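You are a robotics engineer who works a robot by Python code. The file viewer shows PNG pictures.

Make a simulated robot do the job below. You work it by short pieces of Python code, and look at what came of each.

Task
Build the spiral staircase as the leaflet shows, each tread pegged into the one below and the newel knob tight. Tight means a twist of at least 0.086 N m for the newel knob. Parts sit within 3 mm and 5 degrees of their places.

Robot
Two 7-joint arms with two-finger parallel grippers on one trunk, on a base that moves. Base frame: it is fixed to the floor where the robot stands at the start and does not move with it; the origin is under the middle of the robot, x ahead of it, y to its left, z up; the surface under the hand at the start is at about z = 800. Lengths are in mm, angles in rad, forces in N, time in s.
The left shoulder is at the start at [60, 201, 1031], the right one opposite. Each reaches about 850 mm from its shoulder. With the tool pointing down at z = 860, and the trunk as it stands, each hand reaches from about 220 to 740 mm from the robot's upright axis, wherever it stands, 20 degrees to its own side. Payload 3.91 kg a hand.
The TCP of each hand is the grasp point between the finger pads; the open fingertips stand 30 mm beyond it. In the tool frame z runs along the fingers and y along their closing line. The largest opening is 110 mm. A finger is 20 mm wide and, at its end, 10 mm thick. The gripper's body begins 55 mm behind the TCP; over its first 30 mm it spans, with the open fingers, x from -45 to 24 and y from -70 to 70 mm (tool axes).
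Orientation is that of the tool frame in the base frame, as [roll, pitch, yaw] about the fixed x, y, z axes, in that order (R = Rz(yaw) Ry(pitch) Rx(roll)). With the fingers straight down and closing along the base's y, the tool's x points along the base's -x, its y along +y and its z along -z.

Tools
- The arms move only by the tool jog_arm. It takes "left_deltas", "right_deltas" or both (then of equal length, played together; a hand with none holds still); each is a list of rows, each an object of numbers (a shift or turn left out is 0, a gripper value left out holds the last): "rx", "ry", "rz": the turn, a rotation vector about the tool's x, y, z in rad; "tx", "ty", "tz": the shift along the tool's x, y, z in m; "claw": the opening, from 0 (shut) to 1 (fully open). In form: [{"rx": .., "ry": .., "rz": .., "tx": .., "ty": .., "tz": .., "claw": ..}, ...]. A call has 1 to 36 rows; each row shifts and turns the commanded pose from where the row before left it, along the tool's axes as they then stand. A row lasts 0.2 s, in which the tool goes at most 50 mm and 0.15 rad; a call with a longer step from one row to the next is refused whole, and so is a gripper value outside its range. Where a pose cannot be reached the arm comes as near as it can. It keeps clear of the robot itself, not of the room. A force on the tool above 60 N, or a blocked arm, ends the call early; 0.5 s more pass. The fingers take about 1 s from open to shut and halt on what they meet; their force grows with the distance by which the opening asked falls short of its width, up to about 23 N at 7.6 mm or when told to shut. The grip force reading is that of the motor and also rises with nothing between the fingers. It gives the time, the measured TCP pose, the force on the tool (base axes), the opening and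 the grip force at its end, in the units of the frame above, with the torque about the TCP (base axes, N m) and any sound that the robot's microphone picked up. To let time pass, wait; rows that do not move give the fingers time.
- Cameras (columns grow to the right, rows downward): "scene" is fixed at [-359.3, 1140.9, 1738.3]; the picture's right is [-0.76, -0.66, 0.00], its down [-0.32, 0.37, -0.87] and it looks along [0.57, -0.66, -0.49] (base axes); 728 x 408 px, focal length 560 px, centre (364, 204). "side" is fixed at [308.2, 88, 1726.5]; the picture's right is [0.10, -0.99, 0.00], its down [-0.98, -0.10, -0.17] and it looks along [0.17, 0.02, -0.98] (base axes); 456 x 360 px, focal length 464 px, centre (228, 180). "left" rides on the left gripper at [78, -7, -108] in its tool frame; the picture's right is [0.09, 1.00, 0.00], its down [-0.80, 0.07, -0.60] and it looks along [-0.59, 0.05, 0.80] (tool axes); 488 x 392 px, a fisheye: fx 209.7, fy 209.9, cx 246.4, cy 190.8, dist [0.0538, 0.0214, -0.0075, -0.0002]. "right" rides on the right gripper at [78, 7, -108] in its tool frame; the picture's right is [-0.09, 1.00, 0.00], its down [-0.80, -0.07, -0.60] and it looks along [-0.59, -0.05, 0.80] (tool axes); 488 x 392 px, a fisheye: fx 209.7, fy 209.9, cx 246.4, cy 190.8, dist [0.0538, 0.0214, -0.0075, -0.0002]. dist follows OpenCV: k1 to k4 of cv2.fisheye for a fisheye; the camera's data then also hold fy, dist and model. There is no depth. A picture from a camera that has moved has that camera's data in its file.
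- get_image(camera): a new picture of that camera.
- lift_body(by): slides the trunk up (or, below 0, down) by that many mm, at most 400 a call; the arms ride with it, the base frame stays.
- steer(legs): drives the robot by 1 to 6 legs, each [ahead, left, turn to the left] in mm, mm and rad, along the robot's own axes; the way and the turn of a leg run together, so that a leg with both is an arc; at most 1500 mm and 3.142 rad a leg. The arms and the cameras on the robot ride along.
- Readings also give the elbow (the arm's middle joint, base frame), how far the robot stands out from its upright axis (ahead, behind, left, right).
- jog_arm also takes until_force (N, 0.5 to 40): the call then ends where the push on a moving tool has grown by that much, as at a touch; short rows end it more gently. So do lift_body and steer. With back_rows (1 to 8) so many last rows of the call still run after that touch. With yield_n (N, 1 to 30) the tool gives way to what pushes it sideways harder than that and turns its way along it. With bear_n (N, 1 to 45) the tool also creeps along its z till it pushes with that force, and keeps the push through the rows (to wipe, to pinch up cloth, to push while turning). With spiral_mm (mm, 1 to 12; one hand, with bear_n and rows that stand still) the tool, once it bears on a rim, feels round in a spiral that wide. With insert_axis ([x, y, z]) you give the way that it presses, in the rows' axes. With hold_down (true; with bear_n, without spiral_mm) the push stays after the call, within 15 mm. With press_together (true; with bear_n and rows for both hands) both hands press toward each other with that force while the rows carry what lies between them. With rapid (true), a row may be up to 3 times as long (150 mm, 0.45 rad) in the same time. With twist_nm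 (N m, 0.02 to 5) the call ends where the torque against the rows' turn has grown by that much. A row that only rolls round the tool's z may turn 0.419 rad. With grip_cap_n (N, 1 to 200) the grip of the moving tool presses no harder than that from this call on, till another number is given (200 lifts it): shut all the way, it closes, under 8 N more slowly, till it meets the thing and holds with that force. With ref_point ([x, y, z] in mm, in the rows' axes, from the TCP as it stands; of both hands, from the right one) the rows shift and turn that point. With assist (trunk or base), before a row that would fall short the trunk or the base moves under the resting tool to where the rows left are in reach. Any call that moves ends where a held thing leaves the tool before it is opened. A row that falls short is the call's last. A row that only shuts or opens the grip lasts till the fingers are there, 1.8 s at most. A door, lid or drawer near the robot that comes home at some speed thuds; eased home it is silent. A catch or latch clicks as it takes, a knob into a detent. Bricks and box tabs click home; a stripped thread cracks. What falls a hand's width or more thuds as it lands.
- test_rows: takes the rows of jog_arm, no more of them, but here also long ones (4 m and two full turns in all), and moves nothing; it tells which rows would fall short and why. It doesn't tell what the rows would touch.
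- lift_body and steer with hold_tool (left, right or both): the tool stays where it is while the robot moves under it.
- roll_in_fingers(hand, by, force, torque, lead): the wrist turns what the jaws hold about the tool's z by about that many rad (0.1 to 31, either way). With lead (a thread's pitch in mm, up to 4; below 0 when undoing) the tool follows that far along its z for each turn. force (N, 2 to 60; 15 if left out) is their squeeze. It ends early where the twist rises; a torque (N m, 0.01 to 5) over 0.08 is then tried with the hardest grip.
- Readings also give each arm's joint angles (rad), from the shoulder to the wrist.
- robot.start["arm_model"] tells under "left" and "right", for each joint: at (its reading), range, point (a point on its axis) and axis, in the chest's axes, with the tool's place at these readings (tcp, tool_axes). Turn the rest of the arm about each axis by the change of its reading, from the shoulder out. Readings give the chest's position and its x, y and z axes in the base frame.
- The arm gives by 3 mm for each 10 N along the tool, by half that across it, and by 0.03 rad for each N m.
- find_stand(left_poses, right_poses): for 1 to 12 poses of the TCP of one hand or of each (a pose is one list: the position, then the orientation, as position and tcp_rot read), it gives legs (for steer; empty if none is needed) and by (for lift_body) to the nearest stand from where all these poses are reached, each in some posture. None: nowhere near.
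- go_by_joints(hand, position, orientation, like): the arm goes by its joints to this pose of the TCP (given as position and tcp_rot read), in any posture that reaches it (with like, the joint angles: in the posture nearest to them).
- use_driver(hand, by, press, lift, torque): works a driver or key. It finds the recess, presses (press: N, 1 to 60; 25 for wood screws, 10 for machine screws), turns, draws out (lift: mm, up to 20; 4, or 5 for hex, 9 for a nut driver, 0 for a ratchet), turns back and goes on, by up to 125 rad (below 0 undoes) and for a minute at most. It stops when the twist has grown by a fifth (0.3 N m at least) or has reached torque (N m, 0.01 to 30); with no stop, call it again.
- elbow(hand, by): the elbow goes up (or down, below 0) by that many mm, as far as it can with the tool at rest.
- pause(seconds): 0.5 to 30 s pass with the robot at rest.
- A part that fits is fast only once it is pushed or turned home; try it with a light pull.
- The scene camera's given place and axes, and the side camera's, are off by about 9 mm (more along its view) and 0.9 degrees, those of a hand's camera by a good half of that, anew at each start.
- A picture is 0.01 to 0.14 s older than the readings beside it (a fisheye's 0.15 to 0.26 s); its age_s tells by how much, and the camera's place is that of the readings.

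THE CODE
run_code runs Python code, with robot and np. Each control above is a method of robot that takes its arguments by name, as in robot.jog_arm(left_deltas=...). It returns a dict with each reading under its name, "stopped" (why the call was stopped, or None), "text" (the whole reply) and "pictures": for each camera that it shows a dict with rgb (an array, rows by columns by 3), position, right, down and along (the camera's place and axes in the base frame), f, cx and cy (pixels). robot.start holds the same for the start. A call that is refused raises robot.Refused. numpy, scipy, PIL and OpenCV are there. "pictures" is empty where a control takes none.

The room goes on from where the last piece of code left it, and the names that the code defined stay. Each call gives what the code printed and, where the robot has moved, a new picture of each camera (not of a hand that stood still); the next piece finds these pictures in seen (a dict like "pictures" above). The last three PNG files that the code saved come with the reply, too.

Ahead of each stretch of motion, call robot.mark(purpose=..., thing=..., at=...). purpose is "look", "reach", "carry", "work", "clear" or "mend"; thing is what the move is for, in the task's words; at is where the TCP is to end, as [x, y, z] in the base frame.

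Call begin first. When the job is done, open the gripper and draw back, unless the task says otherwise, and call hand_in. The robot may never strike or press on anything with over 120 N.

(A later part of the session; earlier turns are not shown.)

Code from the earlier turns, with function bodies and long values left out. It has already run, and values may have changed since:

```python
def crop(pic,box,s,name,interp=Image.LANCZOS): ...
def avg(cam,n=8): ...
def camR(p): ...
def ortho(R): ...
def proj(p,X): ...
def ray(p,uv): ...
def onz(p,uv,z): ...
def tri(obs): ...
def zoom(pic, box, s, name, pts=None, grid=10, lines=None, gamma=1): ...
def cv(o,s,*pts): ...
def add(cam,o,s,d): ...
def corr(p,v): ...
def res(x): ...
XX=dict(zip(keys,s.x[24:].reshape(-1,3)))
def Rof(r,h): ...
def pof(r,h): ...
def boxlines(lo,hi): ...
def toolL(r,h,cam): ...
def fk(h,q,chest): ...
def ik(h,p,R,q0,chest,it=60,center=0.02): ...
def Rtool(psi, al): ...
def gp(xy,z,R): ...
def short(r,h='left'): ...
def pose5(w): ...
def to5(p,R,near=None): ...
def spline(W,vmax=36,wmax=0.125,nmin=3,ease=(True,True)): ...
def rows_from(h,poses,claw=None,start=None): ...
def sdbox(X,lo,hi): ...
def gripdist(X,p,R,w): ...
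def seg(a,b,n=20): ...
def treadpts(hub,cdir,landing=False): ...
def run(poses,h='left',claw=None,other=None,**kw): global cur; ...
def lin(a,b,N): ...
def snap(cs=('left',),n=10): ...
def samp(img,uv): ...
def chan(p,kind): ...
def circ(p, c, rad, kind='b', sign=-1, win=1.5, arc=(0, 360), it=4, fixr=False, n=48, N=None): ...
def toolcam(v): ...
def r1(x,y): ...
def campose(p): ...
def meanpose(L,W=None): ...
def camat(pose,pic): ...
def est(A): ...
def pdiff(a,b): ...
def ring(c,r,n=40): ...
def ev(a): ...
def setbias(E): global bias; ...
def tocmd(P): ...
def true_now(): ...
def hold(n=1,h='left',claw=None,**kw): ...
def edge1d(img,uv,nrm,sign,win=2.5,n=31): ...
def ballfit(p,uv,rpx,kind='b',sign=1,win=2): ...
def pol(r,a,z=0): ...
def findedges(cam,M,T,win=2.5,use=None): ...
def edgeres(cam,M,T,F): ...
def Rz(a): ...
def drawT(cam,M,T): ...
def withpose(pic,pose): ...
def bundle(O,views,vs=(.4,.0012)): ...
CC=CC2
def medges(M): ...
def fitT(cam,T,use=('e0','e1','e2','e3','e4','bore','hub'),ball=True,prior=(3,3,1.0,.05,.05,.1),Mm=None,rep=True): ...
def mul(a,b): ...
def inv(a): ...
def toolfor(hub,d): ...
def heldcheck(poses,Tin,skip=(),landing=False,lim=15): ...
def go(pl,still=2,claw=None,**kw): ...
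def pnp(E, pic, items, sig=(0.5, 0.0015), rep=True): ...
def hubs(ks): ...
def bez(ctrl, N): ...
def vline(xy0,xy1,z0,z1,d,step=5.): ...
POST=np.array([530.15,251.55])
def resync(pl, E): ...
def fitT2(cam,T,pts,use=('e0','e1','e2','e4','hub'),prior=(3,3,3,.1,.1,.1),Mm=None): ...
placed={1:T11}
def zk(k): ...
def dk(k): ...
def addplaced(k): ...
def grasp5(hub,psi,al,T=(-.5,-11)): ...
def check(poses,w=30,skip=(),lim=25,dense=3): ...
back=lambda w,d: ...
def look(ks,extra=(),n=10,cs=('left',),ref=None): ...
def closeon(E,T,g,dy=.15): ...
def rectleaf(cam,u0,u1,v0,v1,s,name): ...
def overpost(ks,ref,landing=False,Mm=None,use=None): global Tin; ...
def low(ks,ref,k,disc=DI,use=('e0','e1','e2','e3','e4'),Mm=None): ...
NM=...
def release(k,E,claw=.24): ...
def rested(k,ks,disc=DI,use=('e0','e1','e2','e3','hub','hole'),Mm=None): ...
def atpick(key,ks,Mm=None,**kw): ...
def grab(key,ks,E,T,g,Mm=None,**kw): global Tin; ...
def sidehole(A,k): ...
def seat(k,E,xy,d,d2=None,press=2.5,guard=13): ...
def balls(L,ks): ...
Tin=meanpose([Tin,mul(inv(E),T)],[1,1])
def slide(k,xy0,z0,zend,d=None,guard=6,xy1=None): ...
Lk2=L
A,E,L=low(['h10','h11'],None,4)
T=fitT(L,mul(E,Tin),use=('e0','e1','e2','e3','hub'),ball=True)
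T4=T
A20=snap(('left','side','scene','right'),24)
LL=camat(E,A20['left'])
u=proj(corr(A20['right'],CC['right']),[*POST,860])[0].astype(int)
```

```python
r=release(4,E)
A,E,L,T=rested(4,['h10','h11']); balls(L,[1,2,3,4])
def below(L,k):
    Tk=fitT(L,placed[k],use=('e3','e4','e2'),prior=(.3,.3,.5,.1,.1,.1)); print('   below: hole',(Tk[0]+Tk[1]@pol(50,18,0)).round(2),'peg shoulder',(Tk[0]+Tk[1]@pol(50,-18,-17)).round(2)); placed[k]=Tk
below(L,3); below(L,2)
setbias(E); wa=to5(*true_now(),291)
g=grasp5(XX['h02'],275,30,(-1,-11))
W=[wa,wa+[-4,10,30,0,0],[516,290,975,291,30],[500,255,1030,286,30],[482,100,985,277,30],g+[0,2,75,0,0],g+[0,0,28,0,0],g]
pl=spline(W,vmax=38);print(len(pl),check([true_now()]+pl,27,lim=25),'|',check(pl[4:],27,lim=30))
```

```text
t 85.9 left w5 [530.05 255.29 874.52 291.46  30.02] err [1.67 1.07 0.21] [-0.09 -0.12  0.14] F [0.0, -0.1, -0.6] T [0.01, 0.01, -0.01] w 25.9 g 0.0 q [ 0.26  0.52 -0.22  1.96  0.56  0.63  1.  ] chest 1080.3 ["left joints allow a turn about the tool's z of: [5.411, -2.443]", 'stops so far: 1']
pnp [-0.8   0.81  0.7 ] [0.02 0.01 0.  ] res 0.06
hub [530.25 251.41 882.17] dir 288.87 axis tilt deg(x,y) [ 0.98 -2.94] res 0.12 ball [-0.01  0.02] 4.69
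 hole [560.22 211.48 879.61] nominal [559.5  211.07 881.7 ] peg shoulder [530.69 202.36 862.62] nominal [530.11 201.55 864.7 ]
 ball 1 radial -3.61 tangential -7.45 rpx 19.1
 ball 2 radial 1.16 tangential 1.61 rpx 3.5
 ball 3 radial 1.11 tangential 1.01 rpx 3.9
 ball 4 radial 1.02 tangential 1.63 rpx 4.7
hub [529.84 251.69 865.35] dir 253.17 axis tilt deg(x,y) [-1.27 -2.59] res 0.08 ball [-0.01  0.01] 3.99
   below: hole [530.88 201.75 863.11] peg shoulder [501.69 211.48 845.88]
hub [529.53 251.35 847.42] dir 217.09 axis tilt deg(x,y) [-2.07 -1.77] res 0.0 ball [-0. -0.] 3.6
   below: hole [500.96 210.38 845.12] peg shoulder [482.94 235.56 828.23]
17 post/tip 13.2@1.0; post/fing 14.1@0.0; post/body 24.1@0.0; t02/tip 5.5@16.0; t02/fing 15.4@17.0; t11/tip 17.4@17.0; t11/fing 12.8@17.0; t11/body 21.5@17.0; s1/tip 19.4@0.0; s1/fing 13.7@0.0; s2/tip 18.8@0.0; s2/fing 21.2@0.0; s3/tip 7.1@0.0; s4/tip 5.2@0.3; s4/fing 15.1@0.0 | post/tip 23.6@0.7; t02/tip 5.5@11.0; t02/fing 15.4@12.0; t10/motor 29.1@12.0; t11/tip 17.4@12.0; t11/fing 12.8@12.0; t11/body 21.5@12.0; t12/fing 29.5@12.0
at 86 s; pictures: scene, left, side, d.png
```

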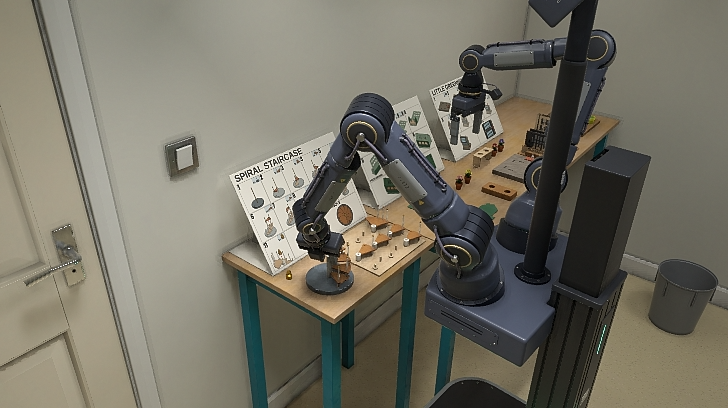

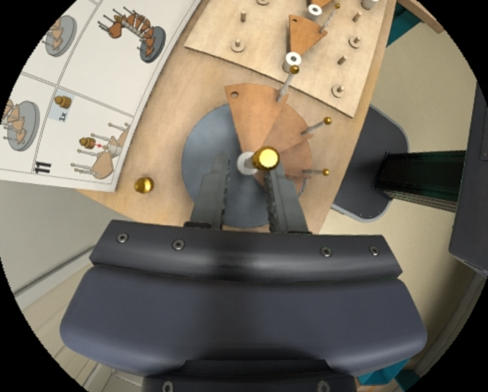

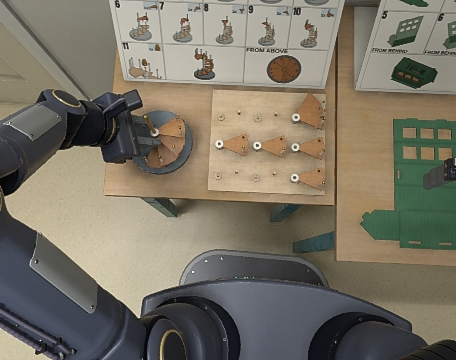

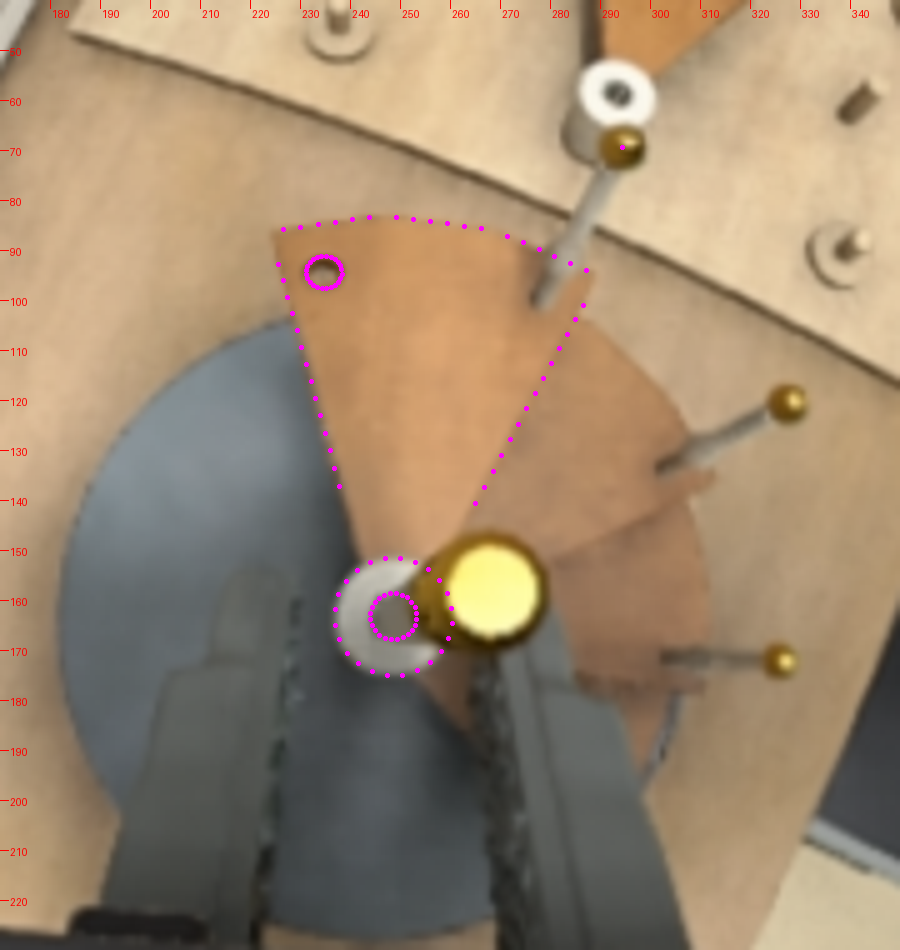

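```python
print(robot.test_rows(left_deltas=rows_from('left',tocmd(pl)))['text'])
robot.mark(purpose='reach',thing=NM[5],at=pl[-1][0].tolist())
r=go(pl)
A,E,L,T=atpick('h02',['h02','h12','h22'])
```

```text
every row is in reach
t 89.7 left w5 [480.45 -21.72 818.1  275.07  29.91] err [1.4  0.72 0.71] [-0.08 -0.03  0.17] F [-0.6, -0.3, -0.5] T [0.0, -0.04, 0.0] w 25.9 g 0.0 q [-0.13  0.91  0.15  2.07  0.44  0.09  1.43] chest 1081.3 ["left joints allow a turn about the tool's z of: [6.109, -2.443]", 'stops so far: 1']
pnp [-0.08  0.06 -0.07] [-0.    0.02  0.01] res 0.15
(array([ 0.21, -1.06,  0.03]), array([0.05, 0.06, 0.06]))
hub [479.58 -24.27 824.75] dir 272.68 axis tilt deg(x,y) [-0.38 -0.78] res 0.14 ball [-0.02  0.05] 5.54
in tool [ 5.974  0.126 19.842]
at 90 s; pictures: scene, left, side, a.png
```

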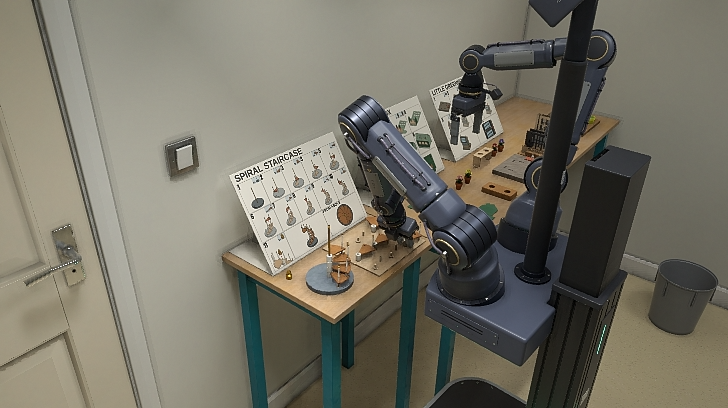

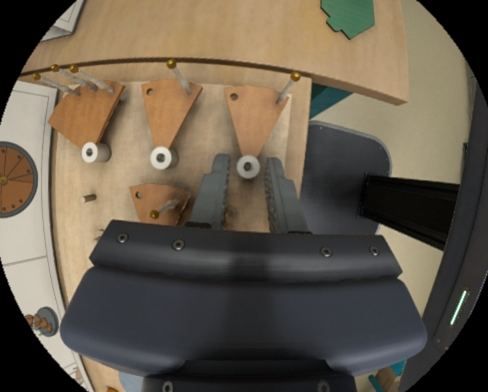

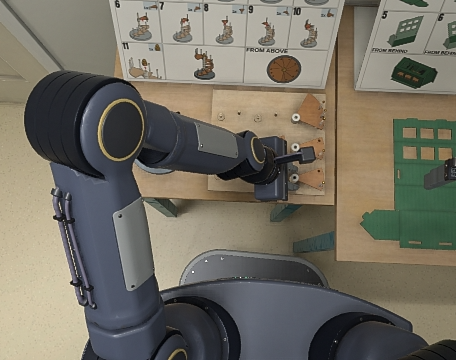

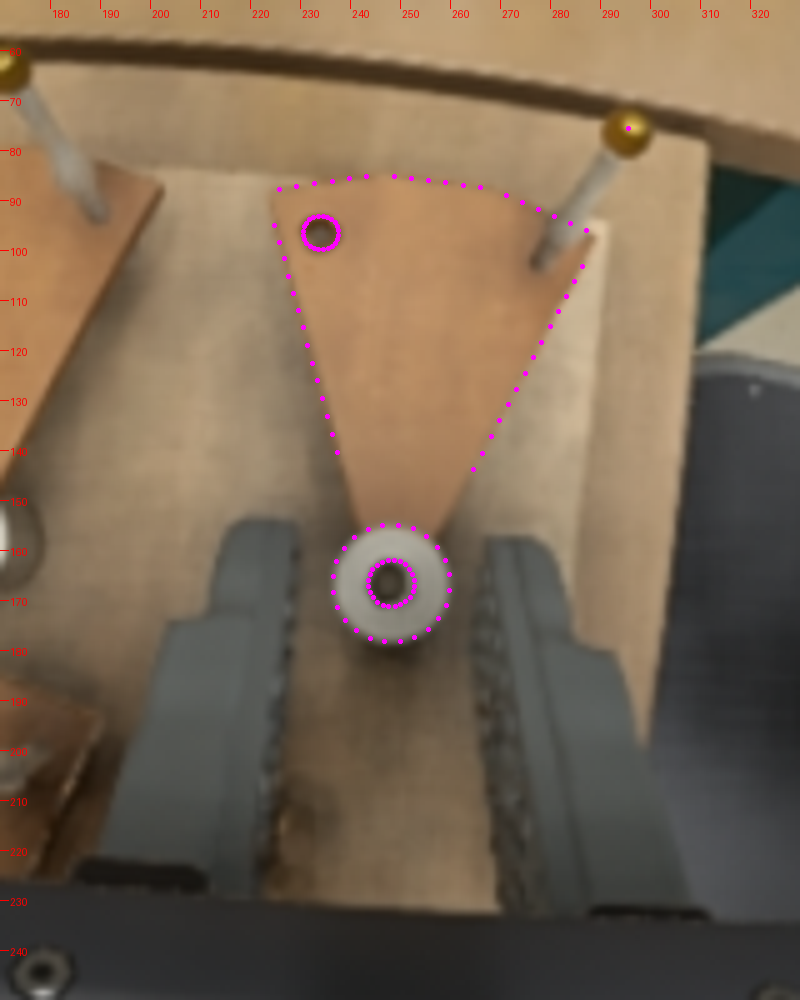

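```python
Lland=L
A,E,L,T=grab('h02',['h12','h22'],E,T,g)
wa=to5(*true_now(),275); wb=to5(*toolfor([*POST,997],dk(5)+.6),326)
W=[wa,wa+[0,0,40,0,0],[481,-5,935,277,30],[503,145,1012,305,30],wb+[-3,-10,18,-2,0],wb]
pl=spline(W,vmax=34);print(len(pl),check([true_now()]+pl,15),heldcheck([true_now()]+pl,Tin))
dn=spline([wb,to5(*toolfor([*POST,zk(5)],dk(5)),326)]);print(check(dn,15),heldcheck(dn,Tin))
```

```text
t 90.8 left w5 [479.62 -20.42 817.9  275.04  29.91] err [0.67 0.94 0.54] [-0.03  0.08  0.2 ] F [0.1, 0.0, 0.2] T [0.03, 0.01, 0.0] w 15.1 g 23.2 q [-0.13  0.91  0.15  2.07  0.44  0.1   1.43] chest 1081.3 ["left joints allow a turn about the tool's z of: [6.109, -2.443]", 'stops so far: 1']
pnp [ 0.12 -0.05  0.44] [-0.   -0.01  0.01] res 0.09
(array([ 0.21, -0.05,  0.27]), array([0.06, 0.04, 0.03]))
hub [479.95 -23.92 825.02] dir 272.03 axis tilt deg(x,y) [-0.01 -0.63] res 0.16 ball [-0.02  0.06] 5.6
Tin [ 6.589 -0.04  20.167]
15 post/tip 10.5@15.0; t11/tip 23.1@0.0; t11/fing 18.1@0.0; t11/body 21.7@0.0 {'post': (8.0, 14)}
post/tip 7.4@0.3; post/fing 8.1@4.7; post/body 23.2@4.3; s2/fing 18.8@5.0; s2/tip 24.9@5.0; s3/tip 17.6@5.0; s4/tip 2.6@5.0 {'post': (8.0, 4), 's4': (0.1, 4)}
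at 91 s; pictures: scene, left, side, a.png
```

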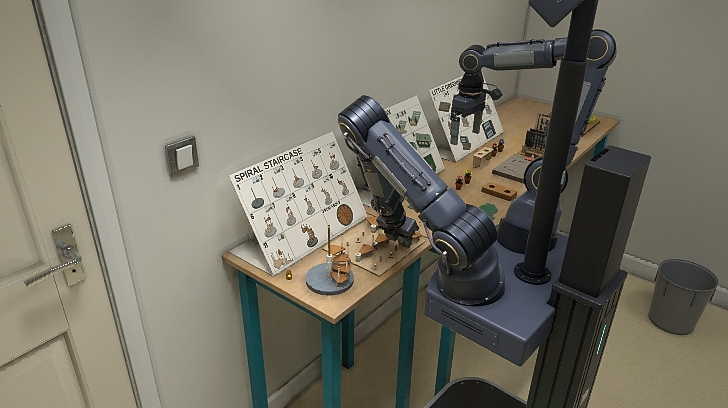

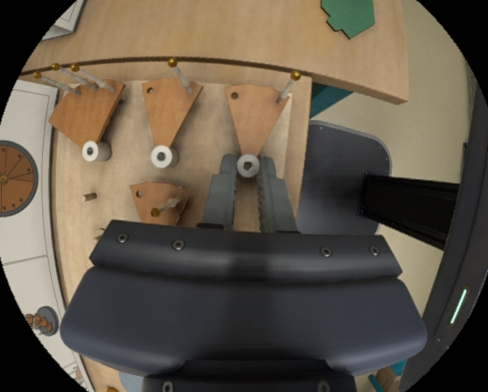

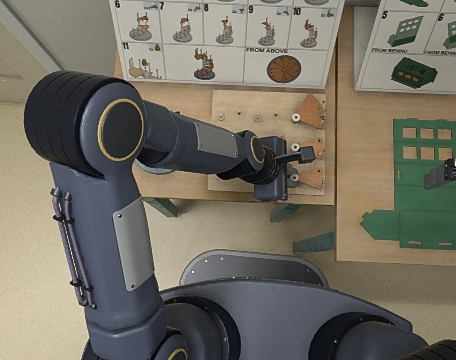

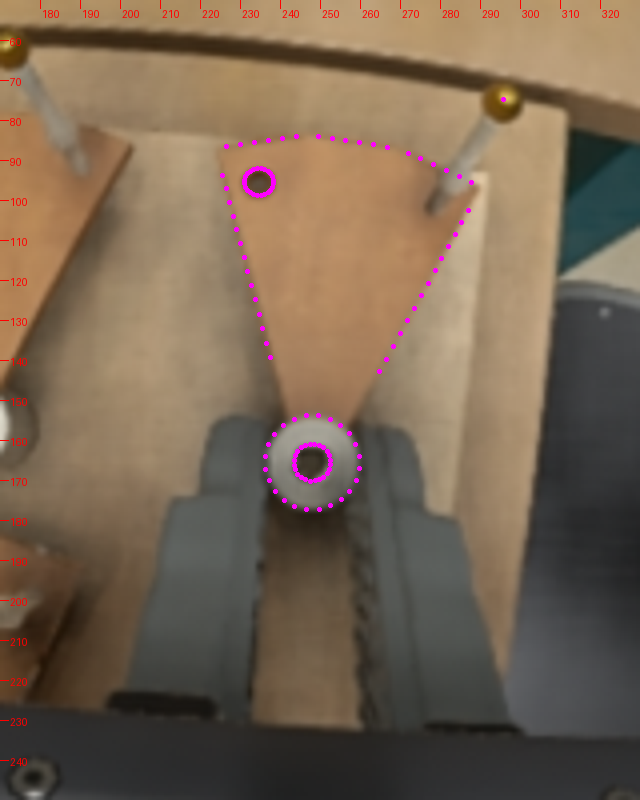

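```python
Tin=mul(inv(E),(np.array([T[0][0],T[0][1],824.1]),Rz(272.15)))
wb=to5(*toolfor([*POST,997],dk(5)+.6),326)
W=[wa,wa+[0,0,40,0,0],[481,-5,935,277,30],[503,145,1012,305,30],wb+[-3,-10,18,-2,0],wb]
pl=spline(W,vmax=34)
robot.mark(purpose='carry',thing=NM[5],at=toolfor([*POST,zk(5)],dk(5))[0].tolist())
r=go(pl)
A,E,L,T=overpost(['h10','h12','h22','h11'],pl[-1]); sidehole(A,4)
```

```text
t 94.4 left w5 [527.75 254.57 989.8  327.3   29.91] err [ 1.37  2.12 -0.46] [ 0.32 -0.17  0.06] F [-0.1, -0.1, -0.4] T [0.0, 0.01, 0.0] w 15.1 g 23.2 q [-0.23  0.11 -0.51  2.15  0.26  0.47  2.02] chest 1081.3 ["left joints allow a turn about the tool's z of: [5.236, -1.047]", 'stops so far: 1']
pnp [-0.26 -0.09 -0.13] [ 0.03  0.03 -0.01] res 0.08
hub [529.37 252.06 996.26] dir 324.22 axis tilt deg(x,y) [-0.06 -0.17] res 0.13 ball [0.01 0.02] 4.87
shift in hand (array([ 0.07,  0.  , -0.32]), array([-0.24,  0.05,  0.15]))
disc (array([530.123, 251.382, 813.7  ]), 65.3, 0.2055777579047248, 115)
side hole 4 [559.92 210.71 879.61] 1.76 hand [560.22 211.48 879.61] az 306.1 nom 305.95
at 94 s; pictures: scene, left, side, a.png, b.png, c.png
```

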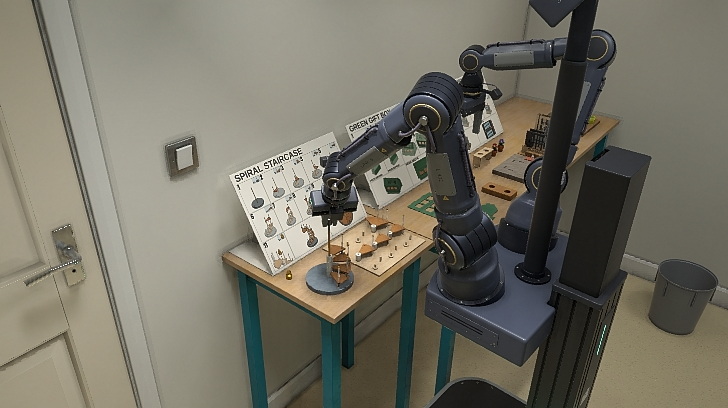

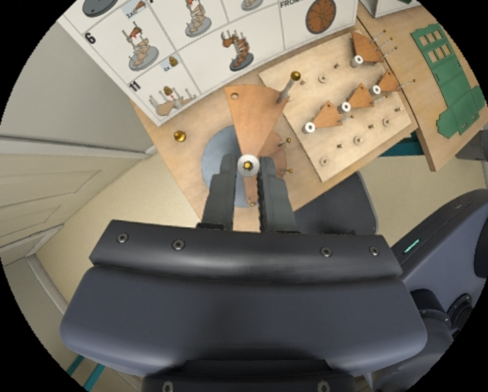

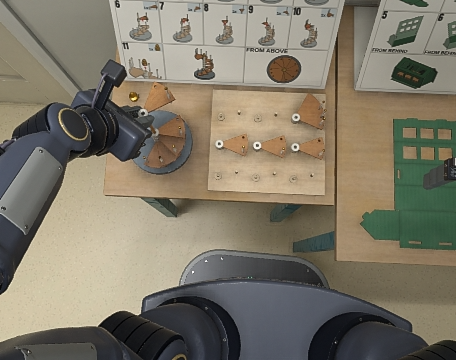

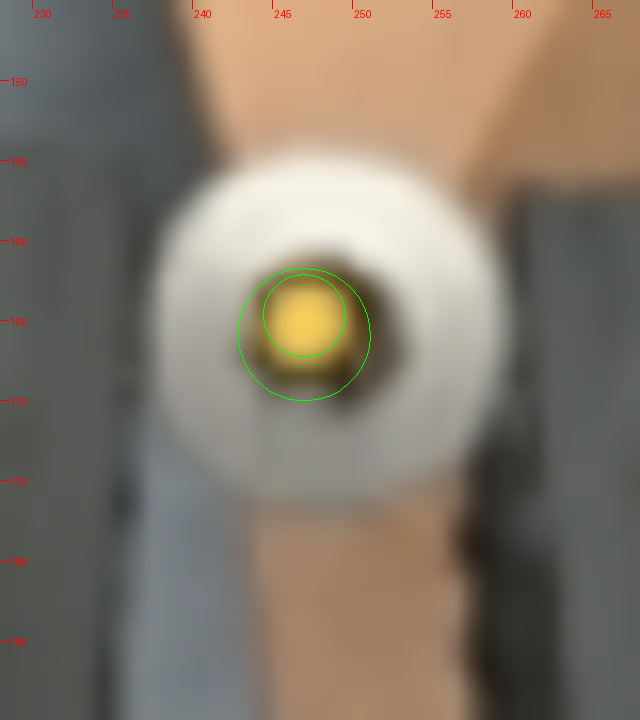

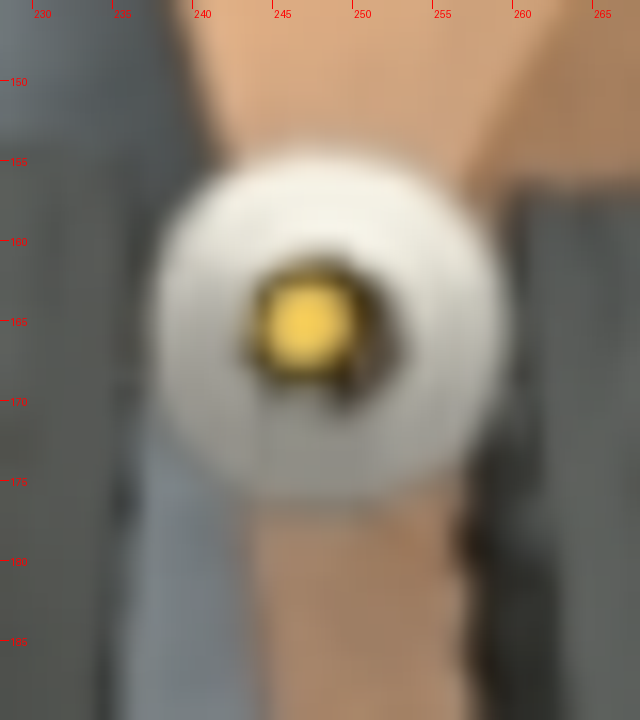

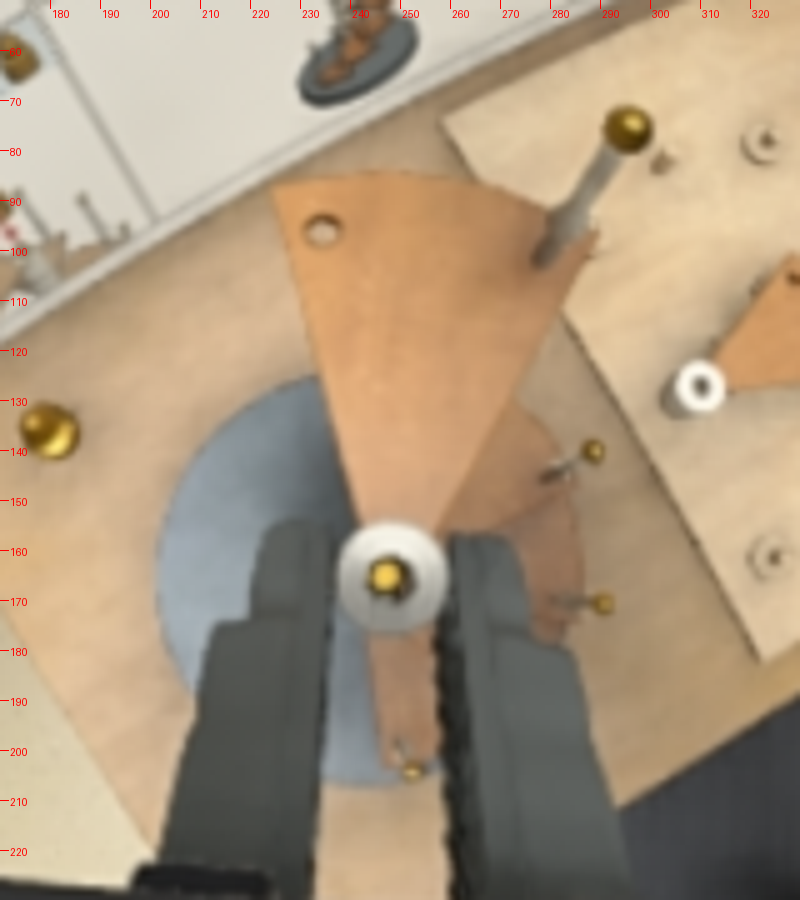

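```python
Lk3=L
Tin=meanpose([Tin,mul(inv(E),T)],[1,2]); setbias(E)
r,pl=slide(5,np.array([529.8,251.65]),996.2,zk(5)+7.5,dk(5)+.6,xy1=[529.6,251.2])
A,E,L=low(['h10','h11'],None,5); balls(L,[2,3,4]); below(L,4)
```

```text
t 99.2 left w5 [528.27 252.92 901.23 327.12  30.08] err [1.78 1.57 0.91] [-0.06 -0.06 -0.37] F [0.9, 1.4, -0.2] T [0.06, -0.03, -0.02] w 15.1 g 22.9 q [ 0.21  0.35 -0.17  2.21  0.83  0.23  1.35] chest 1080.9 ["left joints allow a turn about the tool's z of: [6.283, -1.92]", 'stops so far: 1']
pnp [-0.86  0.28  0.45] [0.01 0.02 0.04] res 0.04
by hand: hub [530.18 251.01 906.95] dir 324.22 tilt [0.01 0.29] nominal z 898.7 323.95
 ball 2 radial 1.13 tangential 2.08 rpx 2.5
 ball 3 radial 1.40 tangential 0.90 rpx 3.2
 ball 4 radial 1.78 tangential 1.29 rpx 3.7
hub [530.29 251.06 882.5 ] dir 288.52 axis tilt deg(x,y) [ 0.95 -3.34] res 0.04 ball [-0.01  0.01] 3.79
   below: hole [560.02 210.96 879.66] peg shoulder [530.44 202.14 862.61]
at 99 s; pictures: scene, left, side, a.png, b.png
```

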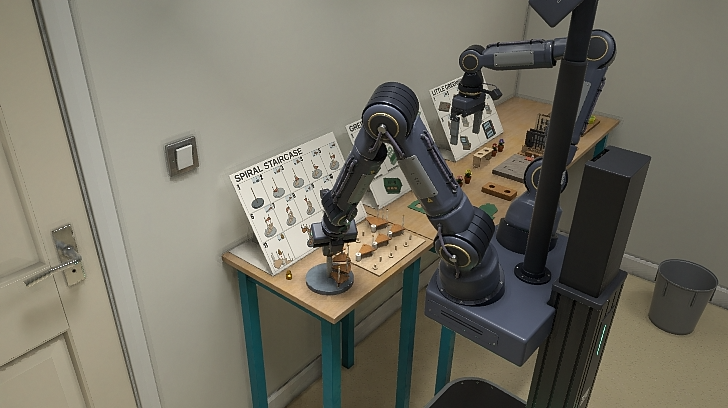

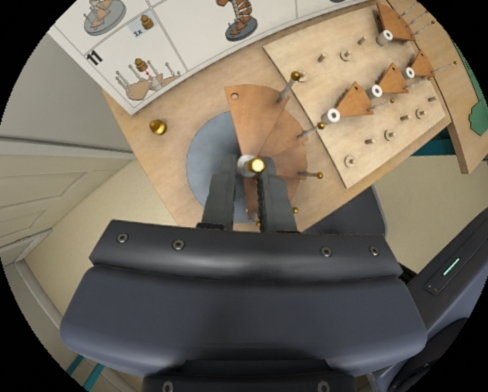

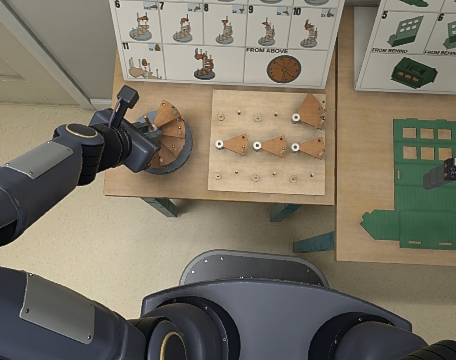

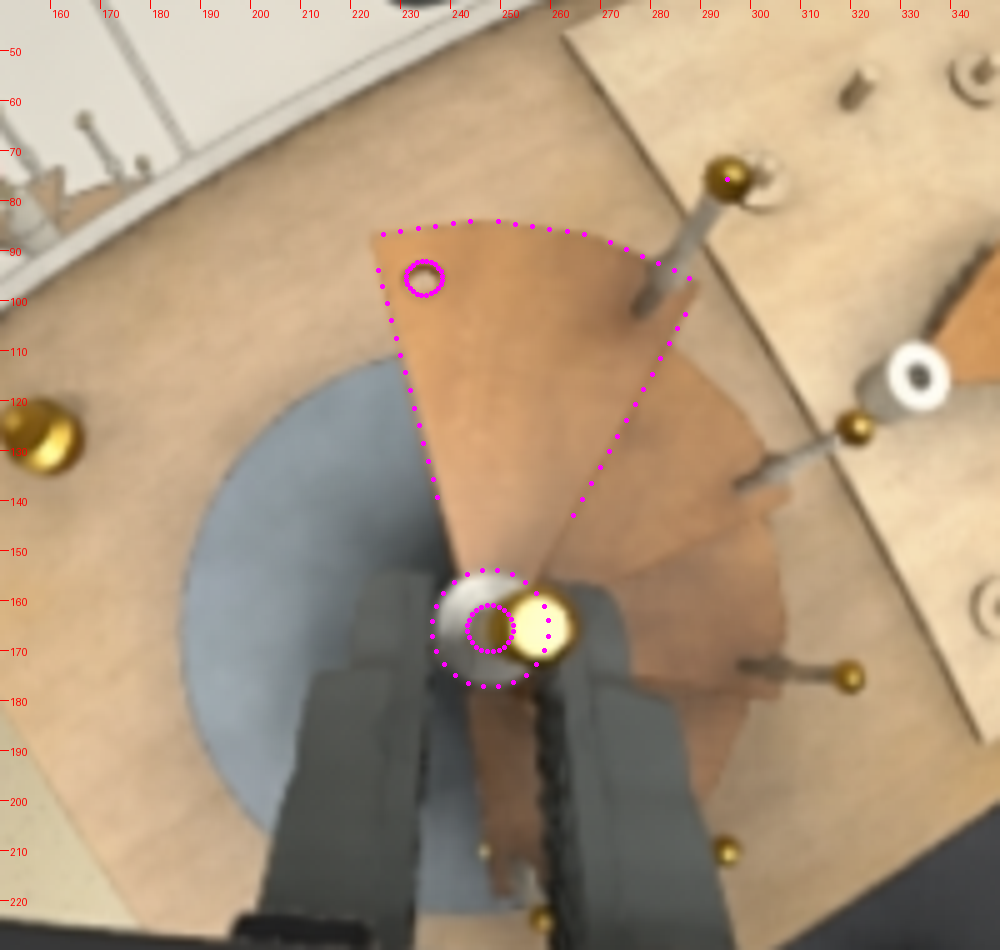

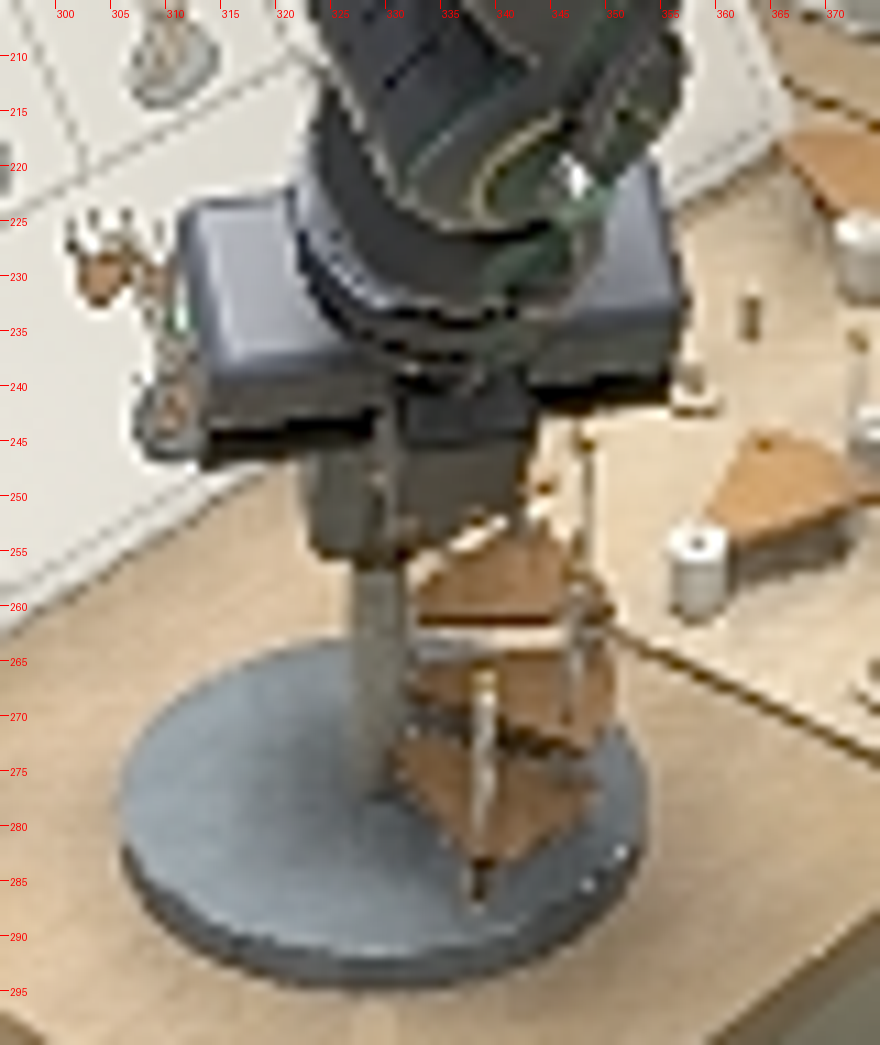

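```python
Lk4=L
r,pl=seat(5,E,np.array([530.1,251.15]),324.4,323.7)
A,E,L=low(['h10','h11'],None,5)
T=fitT(L,mul(E,Tin),use=('e0','e1','e2','e3','hub'),ball=True); balls(L,[2,3,4,5]); print('peg shoulder',T[0]+T[1]@pol(50,-18,-17)); below(L,4)
```

```text
F [-0.04  1.22  0.01]
t 101.8 left w5 [528.1  252.24 892.41 326.84  29.97] err [1.59 0.38 2.82] [ 0.13 -0.23 -0.13] F [-1.1, 1.1, 8.1] T [0.01, -0.09, 0.03] w 15.1 g 23.1 q [ 0.27  0.38 -0.11  2.21  0.88  0.19  1.28] chest 1081.0 ["left joints allow a turn about the tool's z of: [6.283, -2.094]", 'stops so far: 1']
[-0.84, 1.4, 7.58]
pnp [-0.48  0.62  0.12] [0.04 0.02 0.06] res 0.04
by hand: hub [530.12 251.47 898.06] dir 323.82 tilt [-0.18 -0.26] nominal z 898.7 323.95
hub [530.07 251.03 897.55] dir 324.38 axis tilt deg(x,y) [-0.44 -0.64] res 0.07 ball [0.   0.01] 4.85
 ball 2 radial 0.42 tangential 1.51 rpx 3.1
 ball 3 radial 0.75 tangential 0.85 rpx 3.6
 ball 4 radial 0.19 tangential -0.34 rpx 4.1
 ball 5 radial -0.23 tangential -0.58 rpx 4.9
peg shoulder [559.856 210.966 880.336]
hub [530.33 251.81 882.32] dir 287.85 axis tilt deg(x,y) [-0.42 -0.96] res 0.06 ball [ 0.01 -0.  ] 4.22
   below: hole [559.61 211.29 881.86] peg shoulder [530.32 202.1  864.49]
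at 102 s; pictures: scene, left, side, a.png, b.png
```

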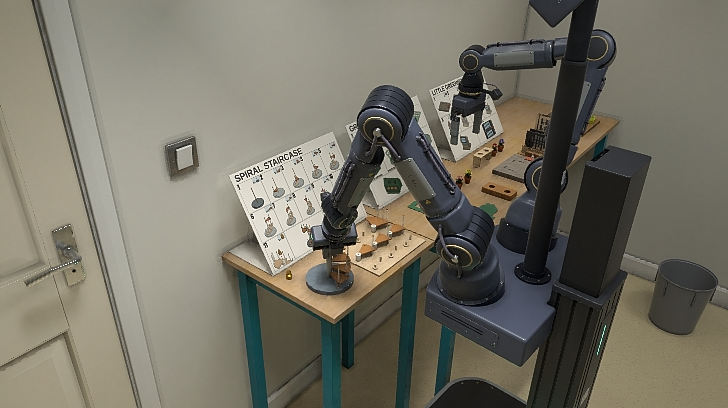

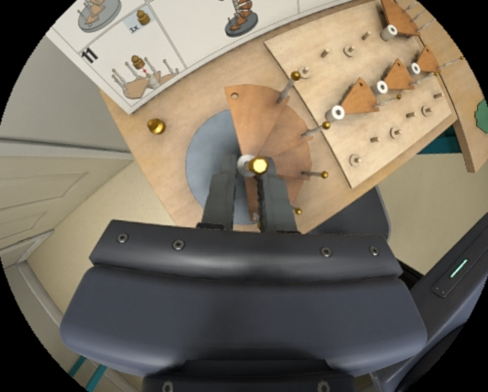

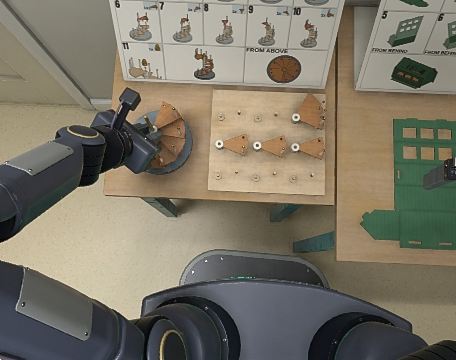

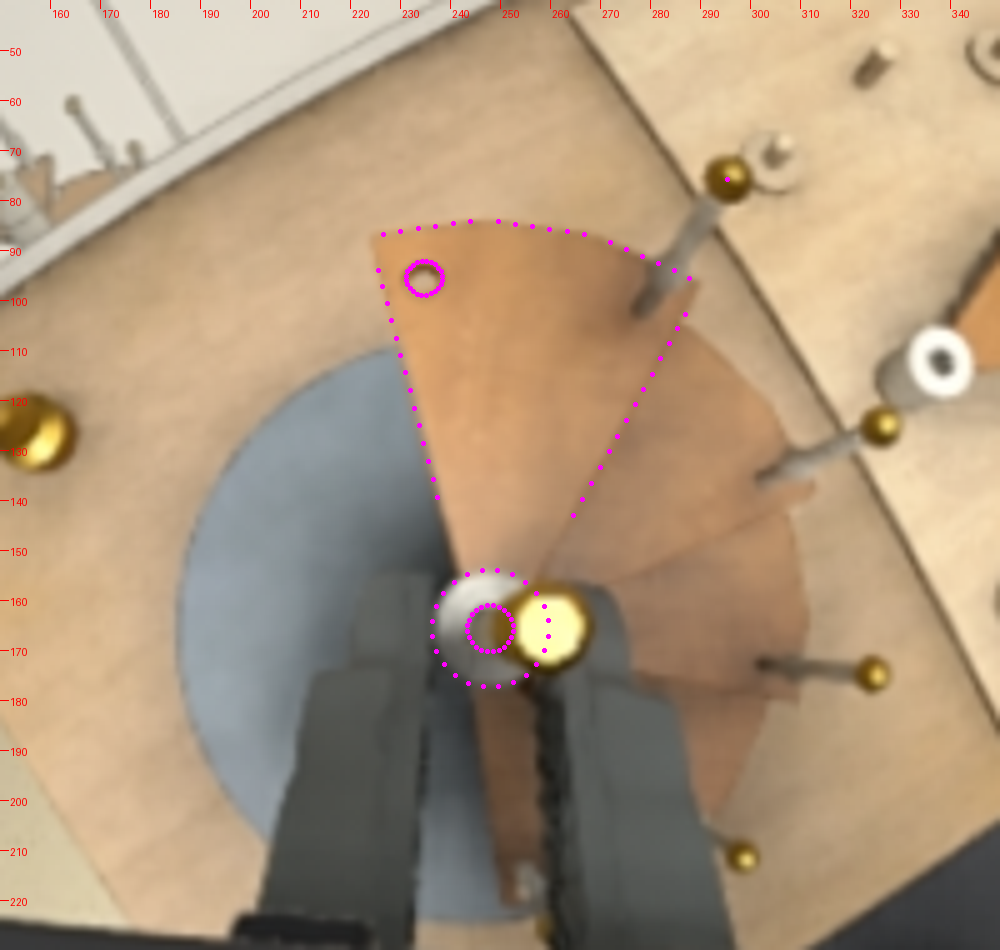

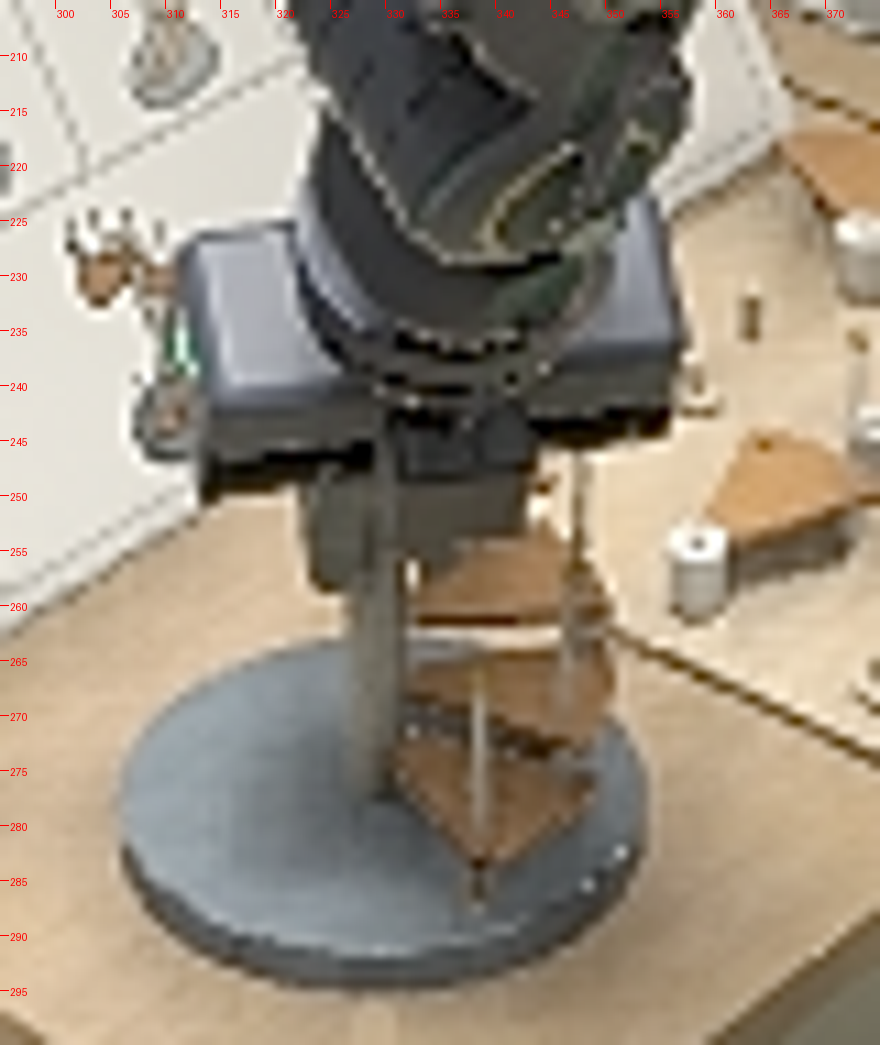

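```python
Lk5=L
r=release(5,E)
A,E,L,T=rested(5,['h10','h11']); balls(L,[3,4,5]); below(L,4)
setbias(E); wa=to5(*true_now(),327)
g=grasp5(XX['h10'],270,4,(-1.5,-11))
W=[wa,wa+[-8,5,30,0,0],[508,268,975,322,28],[510,240,1035,305,20],[530,140,1000,278,7],g+[0,-2,100,0,0],g+[0,0,30,0,0],g]
pl=spline(W,vmax=36);print(len(pl),check([true_now()]+pl,27,lim=25),'|',check(pl[4:],27,lim=30))
```

```text
t 102.7 left w5 [528.4  253.24 889.11 326.84  29.97] err [ 2.03  1.14 -2.3 ] [ 0.13 -0.23 -0.13] F [0.8, 0.7, 0.1] T [-0.01, -0.07, -0.04] w 26.4 g 0.1 q [ 0.28  0.39 -0.09  2.22  0.88  0.19  1.27] chest 1080.8 ["left joints allow a turn about the tool's z of: [6.283, -2.094]", 'stops so far: 1']
pnp [-2.14 -0.63  2.28] [-0.01  0.01  0.01] res 0.04
hub [530.07 251.1  898.91] dir 324.74 axis tilt deg(x,y) [ 2.52 -1.9 ] res 0.11 ball [0.   0.01] 4.86
 hole [577.76 236.3  896.32] nominal [577.69 236.06 898.7 ] peg shoulder [559.16 211.64 879.29] nominal [559.5  211.07 881.7 ]
 ball 3 radial 1.19 tangential 0.42 rpx 3.5
 ball 4 radial 1.21 tangential 0.43 rpx 4.0
 ball 5 radial 1.13 tangential 1.04 rpx 4.9
hub [530.01 251.61 882.65] dir 288.39 axis tilt deg(x,y) [ 0.38 -3.14] res 0.09 ball [-0.01  0.01] 4.12
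   below: hole [559.65 211.41 880.25] peg shoulder [530.21 202.62 862.94]
17 post/tip 10.2@4.3; post/fing 12.8@0.0; post/body 23.0@0.0; t10/tip 5.5@16.0; t10/fing 15.1@17.0; s2/tip 18.4@0.0; s2/fing 12.6@0.0; s3/tip 17.3@0.0; s3/fing 19.7@0.0; s4/tip 5.7@0.0; s4/motor 16.0@17.0; s5/tip 4.4@0.3; s5/fing 13.7@0.0; s5/motor 19.6@17.0 | post/tip 21.9@0.0; t10/tip 5.5@11.0; t10/fing 15.1@12.0; s3/motor 28.5@12.0; s4/motor 16.0@12.0; s4/wrist 26.6@12.0; s5/motor 19.6@12.0
at 103 s; pictures: scene, left, side, d.png
```

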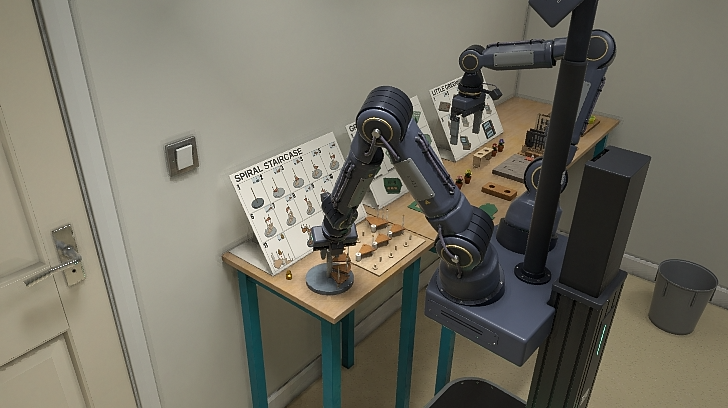

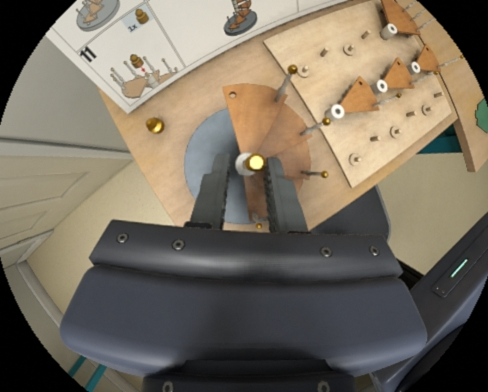

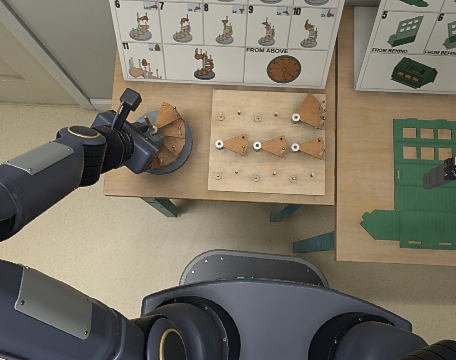

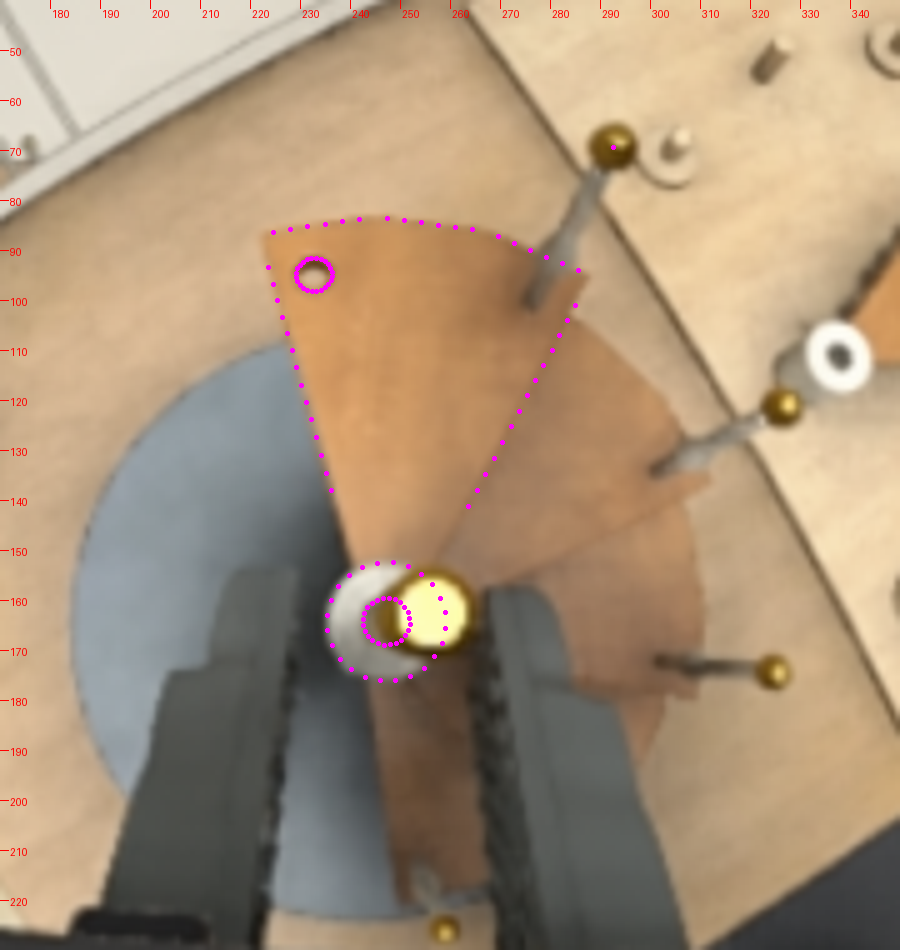

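```python
W=[wa,wa+[-10,6,30,0,0],[500,273,980,324,28],[505,245,1040,305,20],[530,140,1005,278,7],g+[0,-3,100,0,0],g+[0,0,30,0,0],g]
pl=spline(W,vmax=36);print(len(pl),check([true_now()]+pl,27,lim=20),'|',check(pl[4:],27,lim=30))
robot.mark(purpose='reach',thing=NM[6],at=pl[-1][0].tolist())
r=go(pl)
A,E,L,T=atpick('h10',['h11','h12','h22'])
```

```text
17 post/tip 12.3@0.0; post/fing 12.8@0.0; t10/tip 5.5@16.0; t10/fing 15.1@17.0; s2/tip 18.4@0.0; s2/fing 12.6@0.0; s3/tip 17.3@0.0; s3/fing 19.7@0.0; s4/tip 5.7@0.0; s4/motor 16.0@17.0; s5/tip 4.4@1.0; s5/fing 13.7@0.0; s5/motor 19.6@17.0 | post/tip 28.4@0.0; t10/tip 5.5@11.0; t10/fing 15.1@12.0; s3/motor 28.5@12.0; s4/motor 16.0@12.0; s4/wrist 26.6@12.0; s5/motor 19.6@12.0
t 106.6 left w5 [536.64 131.07 818.76 270.02   4.13] err [ 2.31 -0.09 -0.71] [ 0.04  0.19 -0.09] F [-0.6, 0.0, -0.3] T [-0.01, 0.01, 0.0] w 26.4 g 0.0 q [-0.31  0.83 -0.27  1.9  -0.17  0.48  1.85] chest 1081.1 ["left joints allow a turn about the tool's z of: [5.585, -2.269]", 'stops so far: 1']
pnp [-0.03 -1.49  2.48] [-0.01 -0.    0.01] res 0.0
(array([ 1.34, -1.75,  2.25]), array([-0.07,  0.25,  0.07]))
hub [534.28 130.39 825.8 ] dir 272.59 axis tilt deg(x,y) [-0.35 -0.03] res 0.1 ball [-0.  0.] 5.96
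in tool [ 0.324  0.951 19.363]
at 107 s; pictures: scene, left, side, a.png
```

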